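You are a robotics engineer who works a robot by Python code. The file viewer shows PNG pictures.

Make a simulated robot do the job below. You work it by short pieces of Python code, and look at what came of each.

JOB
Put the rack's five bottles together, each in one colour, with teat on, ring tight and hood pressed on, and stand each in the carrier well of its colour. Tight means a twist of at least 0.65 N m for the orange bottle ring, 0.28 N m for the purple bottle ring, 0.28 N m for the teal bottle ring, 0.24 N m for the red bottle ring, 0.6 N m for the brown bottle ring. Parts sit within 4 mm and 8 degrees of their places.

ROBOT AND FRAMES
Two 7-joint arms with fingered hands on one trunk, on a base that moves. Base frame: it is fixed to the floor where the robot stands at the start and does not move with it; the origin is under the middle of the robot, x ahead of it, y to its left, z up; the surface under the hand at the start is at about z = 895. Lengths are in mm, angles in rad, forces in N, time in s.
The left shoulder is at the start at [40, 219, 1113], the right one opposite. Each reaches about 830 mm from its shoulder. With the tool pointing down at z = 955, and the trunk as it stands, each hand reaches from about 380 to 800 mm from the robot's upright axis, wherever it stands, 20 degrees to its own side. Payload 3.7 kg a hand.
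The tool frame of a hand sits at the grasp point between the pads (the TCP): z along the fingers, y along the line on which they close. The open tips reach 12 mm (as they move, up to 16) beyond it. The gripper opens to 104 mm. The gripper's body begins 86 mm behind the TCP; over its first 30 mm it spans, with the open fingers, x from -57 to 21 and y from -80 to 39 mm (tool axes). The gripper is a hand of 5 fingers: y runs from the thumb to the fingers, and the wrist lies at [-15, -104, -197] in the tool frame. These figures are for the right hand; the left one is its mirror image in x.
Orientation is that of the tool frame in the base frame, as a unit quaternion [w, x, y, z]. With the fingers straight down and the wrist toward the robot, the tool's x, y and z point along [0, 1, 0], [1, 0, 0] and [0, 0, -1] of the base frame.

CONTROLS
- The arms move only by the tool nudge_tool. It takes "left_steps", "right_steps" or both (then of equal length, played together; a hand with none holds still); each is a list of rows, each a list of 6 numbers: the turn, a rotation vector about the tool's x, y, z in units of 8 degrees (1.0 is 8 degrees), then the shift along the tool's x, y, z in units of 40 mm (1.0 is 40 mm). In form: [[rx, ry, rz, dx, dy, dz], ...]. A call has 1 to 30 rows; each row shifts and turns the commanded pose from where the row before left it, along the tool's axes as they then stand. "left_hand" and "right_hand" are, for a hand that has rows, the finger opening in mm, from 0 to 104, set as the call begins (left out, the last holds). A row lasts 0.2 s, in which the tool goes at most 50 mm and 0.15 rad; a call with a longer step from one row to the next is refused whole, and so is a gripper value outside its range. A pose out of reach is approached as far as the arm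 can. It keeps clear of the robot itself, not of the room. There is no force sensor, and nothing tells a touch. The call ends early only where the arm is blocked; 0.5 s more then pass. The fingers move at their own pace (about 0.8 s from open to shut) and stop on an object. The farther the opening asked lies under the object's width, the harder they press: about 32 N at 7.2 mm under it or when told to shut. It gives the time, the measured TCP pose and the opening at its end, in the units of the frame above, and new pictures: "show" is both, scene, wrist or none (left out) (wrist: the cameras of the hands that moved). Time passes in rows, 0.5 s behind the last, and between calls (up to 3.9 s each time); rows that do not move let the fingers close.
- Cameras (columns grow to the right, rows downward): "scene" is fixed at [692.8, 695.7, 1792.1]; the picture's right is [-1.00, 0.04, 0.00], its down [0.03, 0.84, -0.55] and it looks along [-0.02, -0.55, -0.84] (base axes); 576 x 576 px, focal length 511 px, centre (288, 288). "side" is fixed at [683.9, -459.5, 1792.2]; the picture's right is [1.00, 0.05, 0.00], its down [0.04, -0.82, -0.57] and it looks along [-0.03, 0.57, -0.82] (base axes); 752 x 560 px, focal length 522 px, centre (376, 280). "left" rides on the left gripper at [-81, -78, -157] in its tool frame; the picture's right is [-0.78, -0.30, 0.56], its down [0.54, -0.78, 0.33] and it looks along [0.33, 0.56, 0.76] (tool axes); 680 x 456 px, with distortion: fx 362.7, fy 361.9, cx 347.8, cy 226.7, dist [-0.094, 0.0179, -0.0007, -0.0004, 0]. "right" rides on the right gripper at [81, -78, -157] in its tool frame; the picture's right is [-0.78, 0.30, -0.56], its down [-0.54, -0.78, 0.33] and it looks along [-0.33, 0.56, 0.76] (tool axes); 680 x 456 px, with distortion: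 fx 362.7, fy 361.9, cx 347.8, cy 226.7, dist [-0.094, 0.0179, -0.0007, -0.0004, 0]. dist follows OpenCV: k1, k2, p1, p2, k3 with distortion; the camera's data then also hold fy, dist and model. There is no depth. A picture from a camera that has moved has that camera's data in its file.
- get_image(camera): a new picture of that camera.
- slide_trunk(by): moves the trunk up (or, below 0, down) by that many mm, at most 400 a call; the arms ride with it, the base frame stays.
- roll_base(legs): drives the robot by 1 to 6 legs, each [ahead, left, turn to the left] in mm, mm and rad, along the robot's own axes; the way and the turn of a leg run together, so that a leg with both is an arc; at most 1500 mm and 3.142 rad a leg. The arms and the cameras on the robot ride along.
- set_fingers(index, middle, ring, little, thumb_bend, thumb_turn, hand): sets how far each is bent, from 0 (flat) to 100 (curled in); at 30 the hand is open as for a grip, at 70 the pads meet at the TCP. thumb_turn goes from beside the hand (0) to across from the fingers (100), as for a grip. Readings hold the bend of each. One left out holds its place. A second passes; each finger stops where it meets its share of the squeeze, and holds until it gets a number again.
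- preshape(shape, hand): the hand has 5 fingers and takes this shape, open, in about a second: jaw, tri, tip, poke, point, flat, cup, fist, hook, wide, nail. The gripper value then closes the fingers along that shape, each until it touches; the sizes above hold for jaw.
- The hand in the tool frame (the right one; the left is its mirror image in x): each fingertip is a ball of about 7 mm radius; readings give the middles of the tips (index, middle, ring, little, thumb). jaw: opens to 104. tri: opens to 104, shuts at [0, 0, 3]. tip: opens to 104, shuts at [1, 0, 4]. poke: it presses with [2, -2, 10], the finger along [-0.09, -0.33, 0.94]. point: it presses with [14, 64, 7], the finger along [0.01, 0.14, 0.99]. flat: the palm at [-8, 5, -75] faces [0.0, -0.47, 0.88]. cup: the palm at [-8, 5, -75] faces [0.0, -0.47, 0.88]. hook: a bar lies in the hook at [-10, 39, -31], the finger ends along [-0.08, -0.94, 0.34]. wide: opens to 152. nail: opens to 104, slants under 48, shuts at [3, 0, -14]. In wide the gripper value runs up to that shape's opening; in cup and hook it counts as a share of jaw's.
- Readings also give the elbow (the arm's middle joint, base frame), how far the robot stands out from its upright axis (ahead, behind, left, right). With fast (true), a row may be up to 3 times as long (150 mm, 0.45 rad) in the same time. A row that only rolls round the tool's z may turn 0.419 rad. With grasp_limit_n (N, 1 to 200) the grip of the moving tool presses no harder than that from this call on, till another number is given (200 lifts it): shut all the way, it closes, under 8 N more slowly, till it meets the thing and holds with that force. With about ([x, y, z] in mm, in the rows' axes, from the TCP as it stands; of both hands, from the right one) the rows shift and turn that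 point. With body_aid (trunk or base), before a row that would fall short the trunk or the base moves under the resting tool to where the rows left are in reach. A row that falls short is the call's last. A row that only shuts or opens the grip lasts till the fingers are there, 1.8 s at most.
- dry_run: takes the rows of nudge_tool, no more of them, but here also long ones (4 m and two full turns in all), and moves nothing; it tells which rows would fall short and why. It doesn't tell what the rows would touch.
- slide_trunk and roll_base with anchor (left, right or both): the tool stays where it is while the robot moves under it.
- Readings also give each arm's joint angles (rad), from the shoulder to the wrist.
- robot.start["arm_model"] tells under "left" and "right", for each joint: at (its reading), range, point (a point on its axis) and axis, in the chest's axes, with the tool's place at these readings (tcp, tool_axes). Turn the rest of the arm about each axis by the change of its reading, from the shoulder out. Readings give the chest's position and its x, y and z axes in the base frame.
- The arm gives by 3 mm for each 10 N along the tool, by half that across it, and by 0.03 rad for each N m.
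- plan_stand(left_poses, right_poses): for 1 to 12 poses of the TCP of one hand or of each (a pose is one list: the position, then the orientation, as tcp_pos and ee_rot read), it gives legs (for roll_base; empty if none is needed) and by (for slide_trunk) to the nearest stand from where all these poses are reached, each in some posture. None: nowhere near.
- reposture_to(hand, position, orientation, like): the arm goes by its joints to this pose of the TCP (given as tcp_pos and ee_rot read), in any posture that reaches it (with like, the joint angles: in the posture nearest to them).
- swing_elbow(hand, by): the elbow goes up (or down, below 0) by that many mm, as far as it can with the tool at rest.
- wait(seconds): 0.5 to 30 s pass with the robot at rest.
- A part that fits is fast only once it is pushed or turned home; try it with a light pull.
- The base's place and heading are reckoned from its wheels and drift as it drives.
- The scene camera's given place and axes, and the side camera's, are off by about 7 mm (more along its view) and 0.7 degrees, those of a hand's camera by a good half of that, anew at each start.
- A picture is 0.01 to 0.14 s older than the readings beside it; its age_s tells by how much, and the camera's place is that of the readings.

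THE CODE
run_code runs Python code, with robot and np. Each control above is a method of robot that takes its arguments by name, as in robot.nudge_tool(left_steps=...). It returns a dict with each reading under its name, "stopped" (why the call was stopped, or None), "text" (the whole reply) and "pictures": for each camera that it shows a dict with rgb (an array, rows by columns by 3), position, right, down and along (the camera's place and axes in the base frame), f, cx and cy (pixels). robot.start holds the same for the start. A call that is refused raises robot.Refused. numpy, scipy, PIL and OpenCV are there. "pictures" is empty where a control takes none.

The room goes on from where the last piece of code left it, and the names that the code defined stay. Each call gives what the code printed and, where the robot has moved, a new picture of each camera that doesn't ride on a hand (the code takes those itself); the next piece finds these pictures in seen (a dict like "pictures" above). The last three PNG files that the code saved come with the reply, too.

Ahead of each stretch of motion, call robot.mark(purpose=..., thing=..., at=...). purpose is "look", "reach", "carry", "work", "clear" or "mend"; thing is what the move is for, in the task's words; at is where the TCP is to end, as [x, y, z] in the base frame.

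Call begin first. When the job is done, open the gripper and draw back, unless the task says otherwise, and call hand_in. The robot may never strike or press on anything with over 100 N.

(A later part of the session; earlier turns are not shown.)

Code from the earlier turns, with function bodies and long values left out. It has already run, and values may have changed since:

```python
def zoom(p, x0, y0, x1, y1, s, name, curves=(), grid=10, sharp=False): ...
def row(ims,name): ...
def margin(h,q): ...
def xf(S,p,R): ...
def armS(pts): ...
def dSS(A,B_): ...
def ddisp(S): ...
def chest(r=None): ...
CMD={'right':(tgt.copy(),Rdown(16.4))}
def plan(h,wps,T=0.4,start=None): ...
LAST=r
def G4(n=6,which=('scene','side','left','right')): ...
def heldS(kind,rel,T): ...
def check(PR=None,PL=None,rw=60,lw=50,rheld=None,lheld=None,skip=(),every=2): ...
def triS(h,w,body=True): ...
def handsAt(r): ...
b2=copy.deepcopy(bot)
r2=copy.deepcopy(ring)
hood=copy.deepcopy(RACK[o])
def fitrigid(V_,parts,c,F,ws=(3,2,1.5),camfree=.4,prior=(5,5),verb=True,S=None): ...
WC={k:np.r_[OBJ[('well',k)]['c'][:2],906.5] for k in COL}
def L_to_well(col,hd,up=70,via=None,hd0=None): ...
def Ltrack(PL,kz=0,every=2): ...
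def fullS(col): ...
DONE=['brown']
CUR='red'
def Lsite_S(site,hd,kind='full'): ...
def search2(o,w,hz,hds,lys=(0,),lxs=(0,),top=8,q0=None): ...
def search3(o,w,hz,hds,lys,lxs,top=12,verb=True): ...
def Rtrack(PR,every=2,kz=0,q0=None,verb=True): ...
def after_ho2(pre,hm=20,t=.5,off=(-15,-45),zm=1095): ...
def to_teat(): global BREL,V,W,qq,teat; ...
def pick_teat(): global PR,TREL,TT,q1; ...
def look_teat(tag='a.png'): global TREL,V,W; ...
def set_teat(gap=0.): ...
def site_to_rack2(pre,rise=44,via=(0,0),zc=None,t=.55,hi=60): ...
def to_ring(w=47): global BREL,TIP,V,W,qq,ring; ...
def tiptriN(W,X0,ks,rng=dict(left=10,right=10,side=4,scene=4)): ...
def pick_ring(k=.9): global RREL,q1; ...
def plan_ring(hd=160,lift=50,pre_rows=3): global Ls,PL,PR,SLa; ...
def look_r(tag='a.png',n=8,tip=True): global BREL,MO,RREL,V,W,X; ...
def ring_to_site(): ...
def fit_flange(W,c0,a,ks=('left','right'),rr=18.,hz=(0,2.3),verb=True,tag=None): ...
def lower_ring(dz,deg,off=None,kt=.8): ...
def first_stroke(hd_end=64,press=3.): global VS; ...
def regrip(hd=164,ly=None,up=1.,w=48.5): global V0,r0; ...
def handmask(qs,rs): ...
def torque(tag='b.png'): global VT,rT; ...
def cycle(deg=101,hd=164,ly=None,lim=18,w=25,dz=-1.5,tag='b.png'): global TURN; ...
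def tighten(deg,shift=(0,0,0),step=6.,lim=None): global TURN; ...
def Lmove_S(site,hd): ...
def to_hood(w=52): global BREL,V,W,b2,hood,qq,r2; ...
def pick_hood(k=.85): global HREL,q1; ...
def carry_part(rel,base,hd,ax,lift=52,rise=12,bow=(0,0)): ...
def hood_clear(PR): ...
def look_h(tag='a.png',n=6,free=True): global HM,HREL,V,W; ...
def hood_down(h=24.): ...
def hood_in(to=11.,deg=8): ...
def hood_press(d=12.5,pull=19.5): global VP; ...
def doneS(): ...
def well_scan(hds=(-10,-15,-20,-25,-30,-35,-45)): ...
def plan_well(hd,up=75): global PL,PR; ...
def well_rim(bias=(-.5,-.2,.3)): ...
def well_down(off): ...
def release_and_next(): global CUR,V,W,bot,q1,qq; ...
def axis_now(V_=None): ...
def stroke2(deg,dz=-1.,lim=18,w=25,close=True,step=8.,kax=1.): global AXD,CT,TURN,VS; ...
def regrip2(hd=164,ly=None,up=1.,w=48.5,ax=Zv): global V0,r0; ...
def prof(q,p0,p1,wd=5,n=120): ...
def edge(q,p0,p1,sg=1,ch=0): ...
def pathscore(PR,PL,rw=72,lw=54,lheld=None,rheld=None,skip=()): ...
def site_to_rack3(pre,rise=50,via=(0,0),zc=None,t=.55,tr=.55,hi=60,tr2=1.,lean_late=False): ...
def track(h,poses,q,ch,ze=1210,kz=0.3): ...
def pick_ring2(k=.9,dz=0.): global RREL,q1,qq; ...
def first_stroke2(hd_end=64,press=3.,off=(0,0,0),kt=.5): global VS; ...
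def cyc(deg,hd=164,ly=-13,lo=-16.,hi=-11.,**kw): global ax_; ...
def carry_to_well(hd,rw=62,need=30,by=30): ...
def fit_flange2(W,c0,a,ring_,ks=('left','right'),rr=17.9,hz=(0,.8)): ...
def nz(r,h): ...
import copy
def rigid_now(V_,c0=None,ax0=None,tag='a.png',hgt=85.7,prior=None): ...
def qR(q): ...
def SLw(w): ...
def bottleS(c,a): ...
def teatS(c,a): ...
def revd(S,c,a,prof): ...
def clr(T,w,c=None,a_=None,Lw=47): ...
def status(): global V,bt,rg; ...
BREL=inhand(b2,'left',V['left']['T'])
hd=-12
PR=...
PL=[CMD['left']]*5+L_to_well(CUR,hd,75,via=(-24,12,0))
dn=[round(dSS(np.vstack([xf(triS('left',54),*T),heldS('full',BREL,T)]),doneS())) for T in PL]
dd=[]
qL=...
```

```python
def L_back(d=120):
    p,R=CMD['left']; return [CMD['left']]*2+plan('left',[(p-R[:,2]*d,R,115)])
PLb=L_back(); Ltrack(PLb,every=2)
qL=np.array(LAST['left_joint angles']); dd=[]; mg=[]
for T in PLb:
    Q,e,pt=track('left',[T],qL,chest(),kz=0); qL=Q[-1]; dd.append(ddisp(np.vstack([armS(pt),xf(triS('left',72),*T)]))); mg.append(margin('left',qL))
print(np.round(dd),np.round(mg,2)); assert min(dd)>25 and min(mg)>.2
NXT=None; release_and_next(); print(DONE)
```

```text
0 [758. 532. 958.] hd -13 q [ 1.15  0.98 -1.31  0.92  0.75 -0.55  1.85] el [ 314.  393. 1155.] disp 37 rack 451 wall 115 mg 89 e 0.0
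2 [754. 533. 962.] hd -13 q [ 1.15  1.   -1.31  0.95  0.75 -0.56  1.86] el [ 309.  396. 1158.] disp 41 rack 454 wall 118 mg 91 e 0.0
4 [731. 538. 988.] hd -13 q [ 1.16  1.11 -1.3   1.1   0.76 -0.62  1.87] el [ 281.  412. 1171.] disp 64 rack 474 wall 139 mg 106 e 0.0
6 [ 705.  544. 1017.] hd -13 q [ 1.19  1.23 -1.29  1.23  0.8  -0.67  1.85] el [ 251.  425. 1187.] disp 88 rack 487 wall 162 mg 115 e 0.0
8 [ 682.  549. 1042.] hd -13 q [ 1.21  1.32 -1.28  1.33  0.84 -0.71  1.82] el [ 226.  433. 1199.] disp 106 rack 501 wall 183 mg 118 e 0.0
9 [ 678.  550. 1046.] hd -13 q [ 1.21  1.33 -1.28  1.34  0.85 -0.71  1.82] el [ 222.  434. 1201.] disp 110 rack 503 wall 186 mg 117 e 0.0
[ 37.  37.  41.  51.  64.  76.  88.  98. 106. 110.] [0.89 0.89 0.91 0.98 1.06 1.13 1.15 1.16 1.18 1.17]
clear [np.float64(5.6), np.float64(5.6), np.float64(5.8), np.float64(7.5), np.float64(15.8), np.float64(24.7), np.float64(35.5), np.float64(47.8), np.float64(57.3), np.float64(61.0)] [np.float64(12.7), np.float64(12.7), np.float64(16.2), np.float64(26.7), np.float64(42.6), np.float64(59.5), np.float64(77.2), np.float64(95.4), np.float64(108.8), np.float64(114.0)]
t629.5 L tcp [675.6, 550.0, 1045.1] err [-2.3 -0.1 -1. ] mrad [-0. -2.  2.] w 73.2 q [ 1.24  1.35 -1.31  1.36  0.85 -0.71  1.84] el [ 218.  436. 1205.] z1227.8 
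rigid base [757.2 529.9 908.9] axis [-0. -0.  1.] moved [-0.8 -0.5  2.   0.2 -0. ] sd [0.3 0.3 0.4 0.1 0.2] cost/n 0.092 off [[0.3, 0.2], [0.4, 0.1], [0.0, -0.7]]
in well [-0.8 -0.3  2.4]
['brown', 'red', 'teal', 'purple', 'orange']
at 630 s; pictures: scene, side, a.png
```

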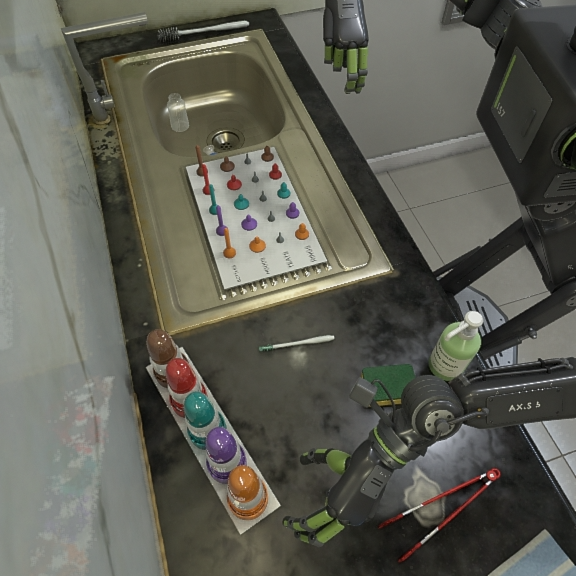

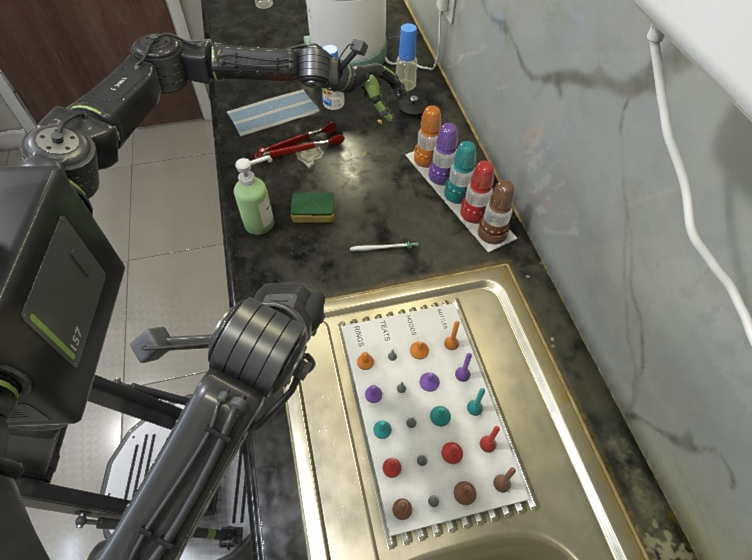

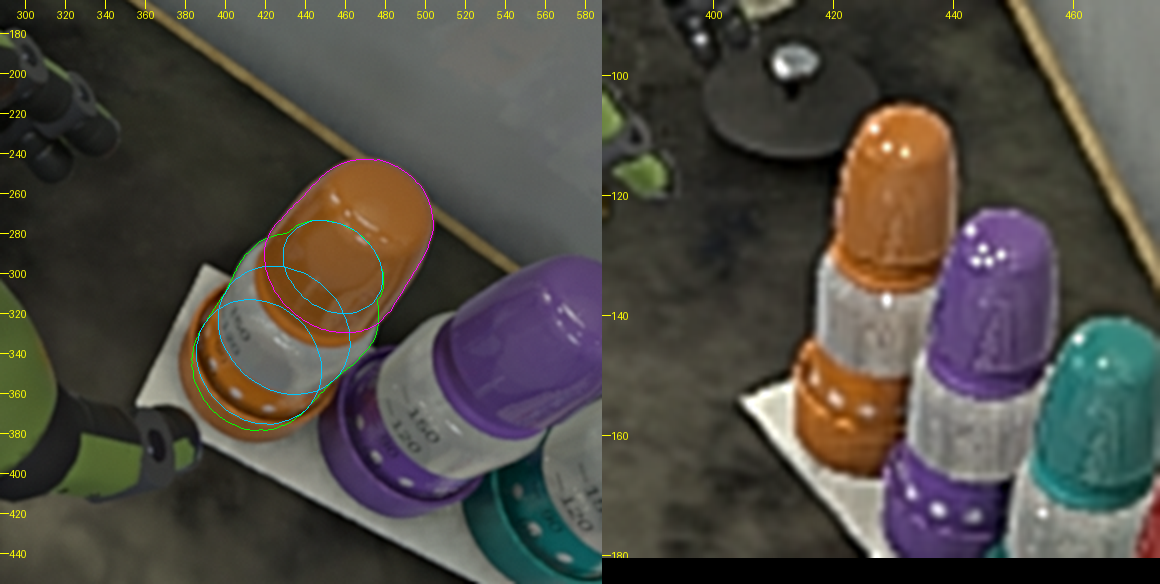

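```python
V=G4(8)
for k in DONE:
    bb=copy.deepcopy(b2); hh=copy.deepcopy(hood); rr=copy.deepcopy(r2)
    for o in (bb,hh,rr): o['col']=k
    S=np.vstack([handsAt(LAST)]+[fullS(j) for j in DONE if j!=k])
    fitrigid({c:V[c] for c in('scene','side')},[(bb,0),(rr,86.),(hh,99.8)],WC[k]+[0,0,.4],np.eye(3),prior=(3,3),S=S,verb=False,camfree=.1)
    print(k,'base-well',(bb['c']-WC[k]).round(1),'tilt deg',np.degrees(np.arccos(bb['F'][2,2])).round(1))
row([zoom(V['side'],395,90,535,255,5,None,[],grid=20),zoom(V['scene'],130,315,295,540,4,None,[],grid=20),zoom(V['left'],340,200,680,456,2,None,[],grid=40)],'a.png')
from PIL import Image
st=robot.start['pictures']
Image.fromarray(np.hstack([st['side']['rgb'],np.clip(V['side']['rgb'],0,255).astype(np.uint8)])).save('b.png')
Image.fromarray(np.hstack([st['scene']['rgb'],np.clip(V['scene']['rgb'],0,255).astype(np.uint8)])).save('c.png')
print(LAST['left_grip_width'],LAST['right_grip_width'],LAST['robot x, y, heading'])
```

```text
brown base-well [-0.3  0.1  1.4] tilt deg 0.4
red base-well [-0.9 -1.8  1.5] tilt deg 0.6
teal base-well [ 0.5 -0.5  1.4] tilt deg 0.4
purple base-well [-0.2 -0.2  1.2] tilt deg 0.8
orange base-well [-0.2  0.   1.3] tilt deg 0.8
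73.2 61.0 [141.1, -98.3, 0.1]
at 630 s; pictures: b.png, c.png
```

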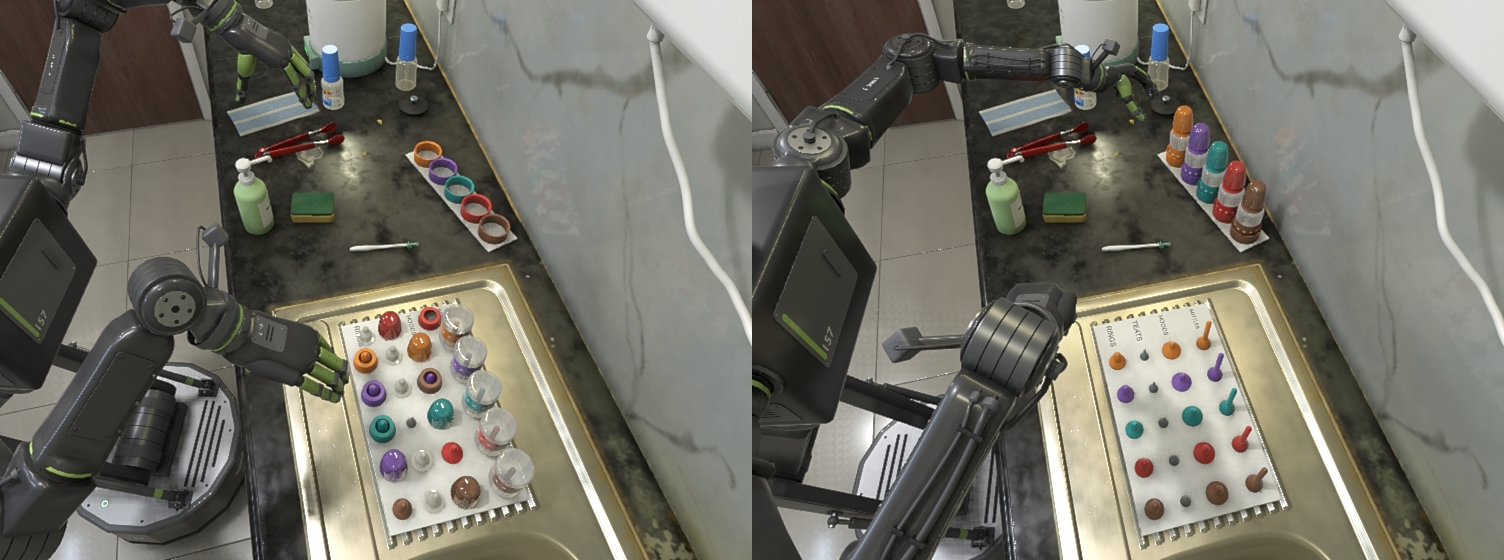

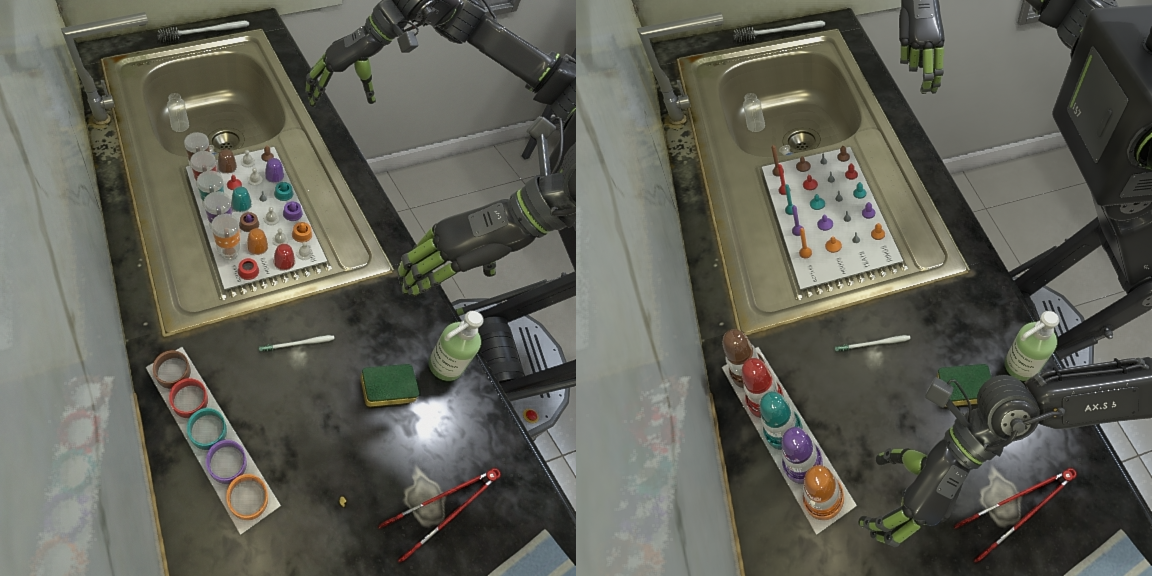

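```python
row([zoom(V['side'],395,90,535,255,5,None,[],grid=20),zoom(V['scene'],130,315,295,540,4,None,[],grid=20)],'final.png')
```

```text
at 630 s; pictures: final.png
```

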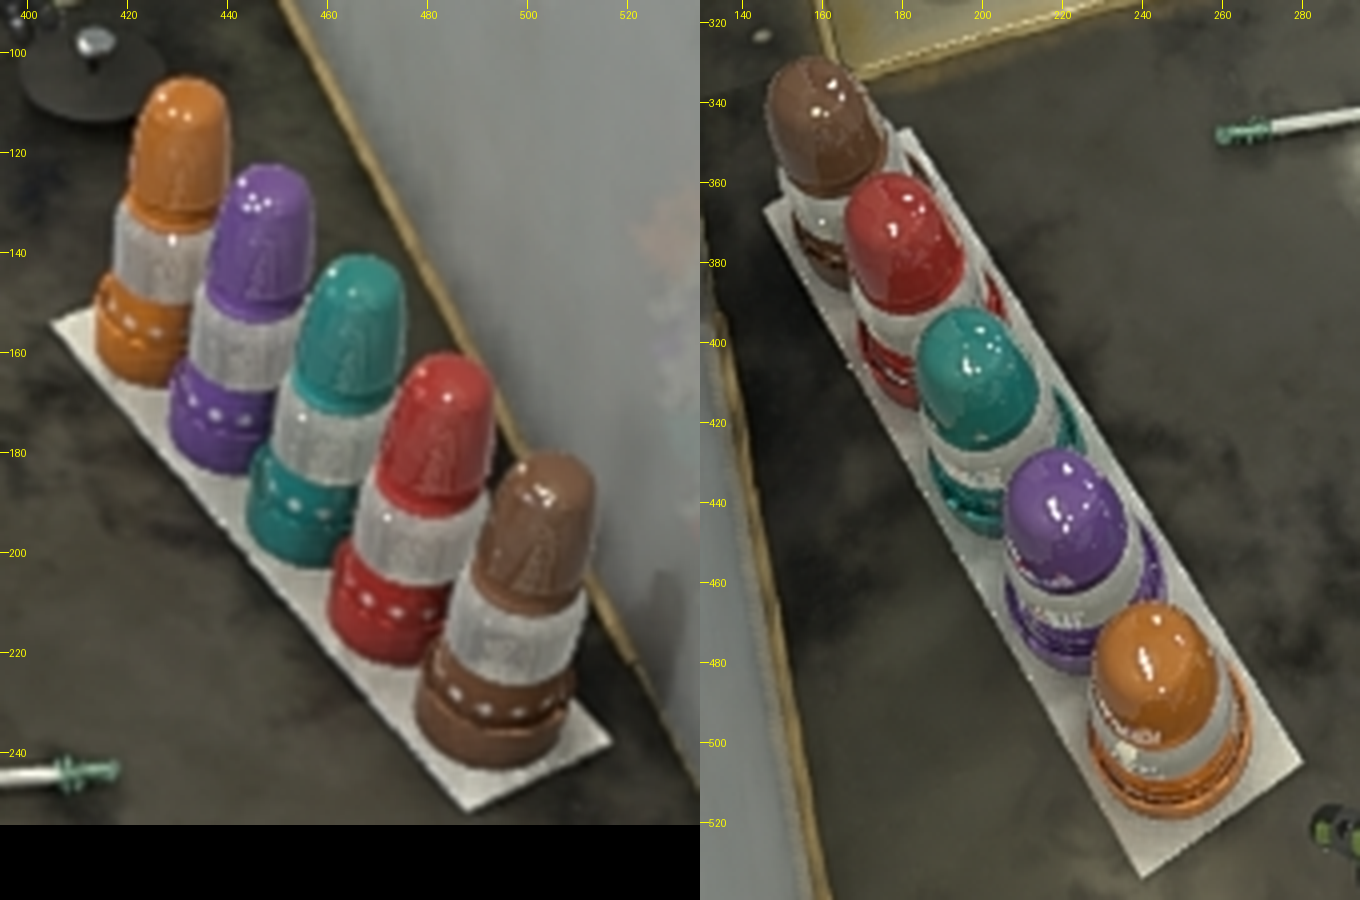

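Request:
hand_in()

```text
Handed in.
```

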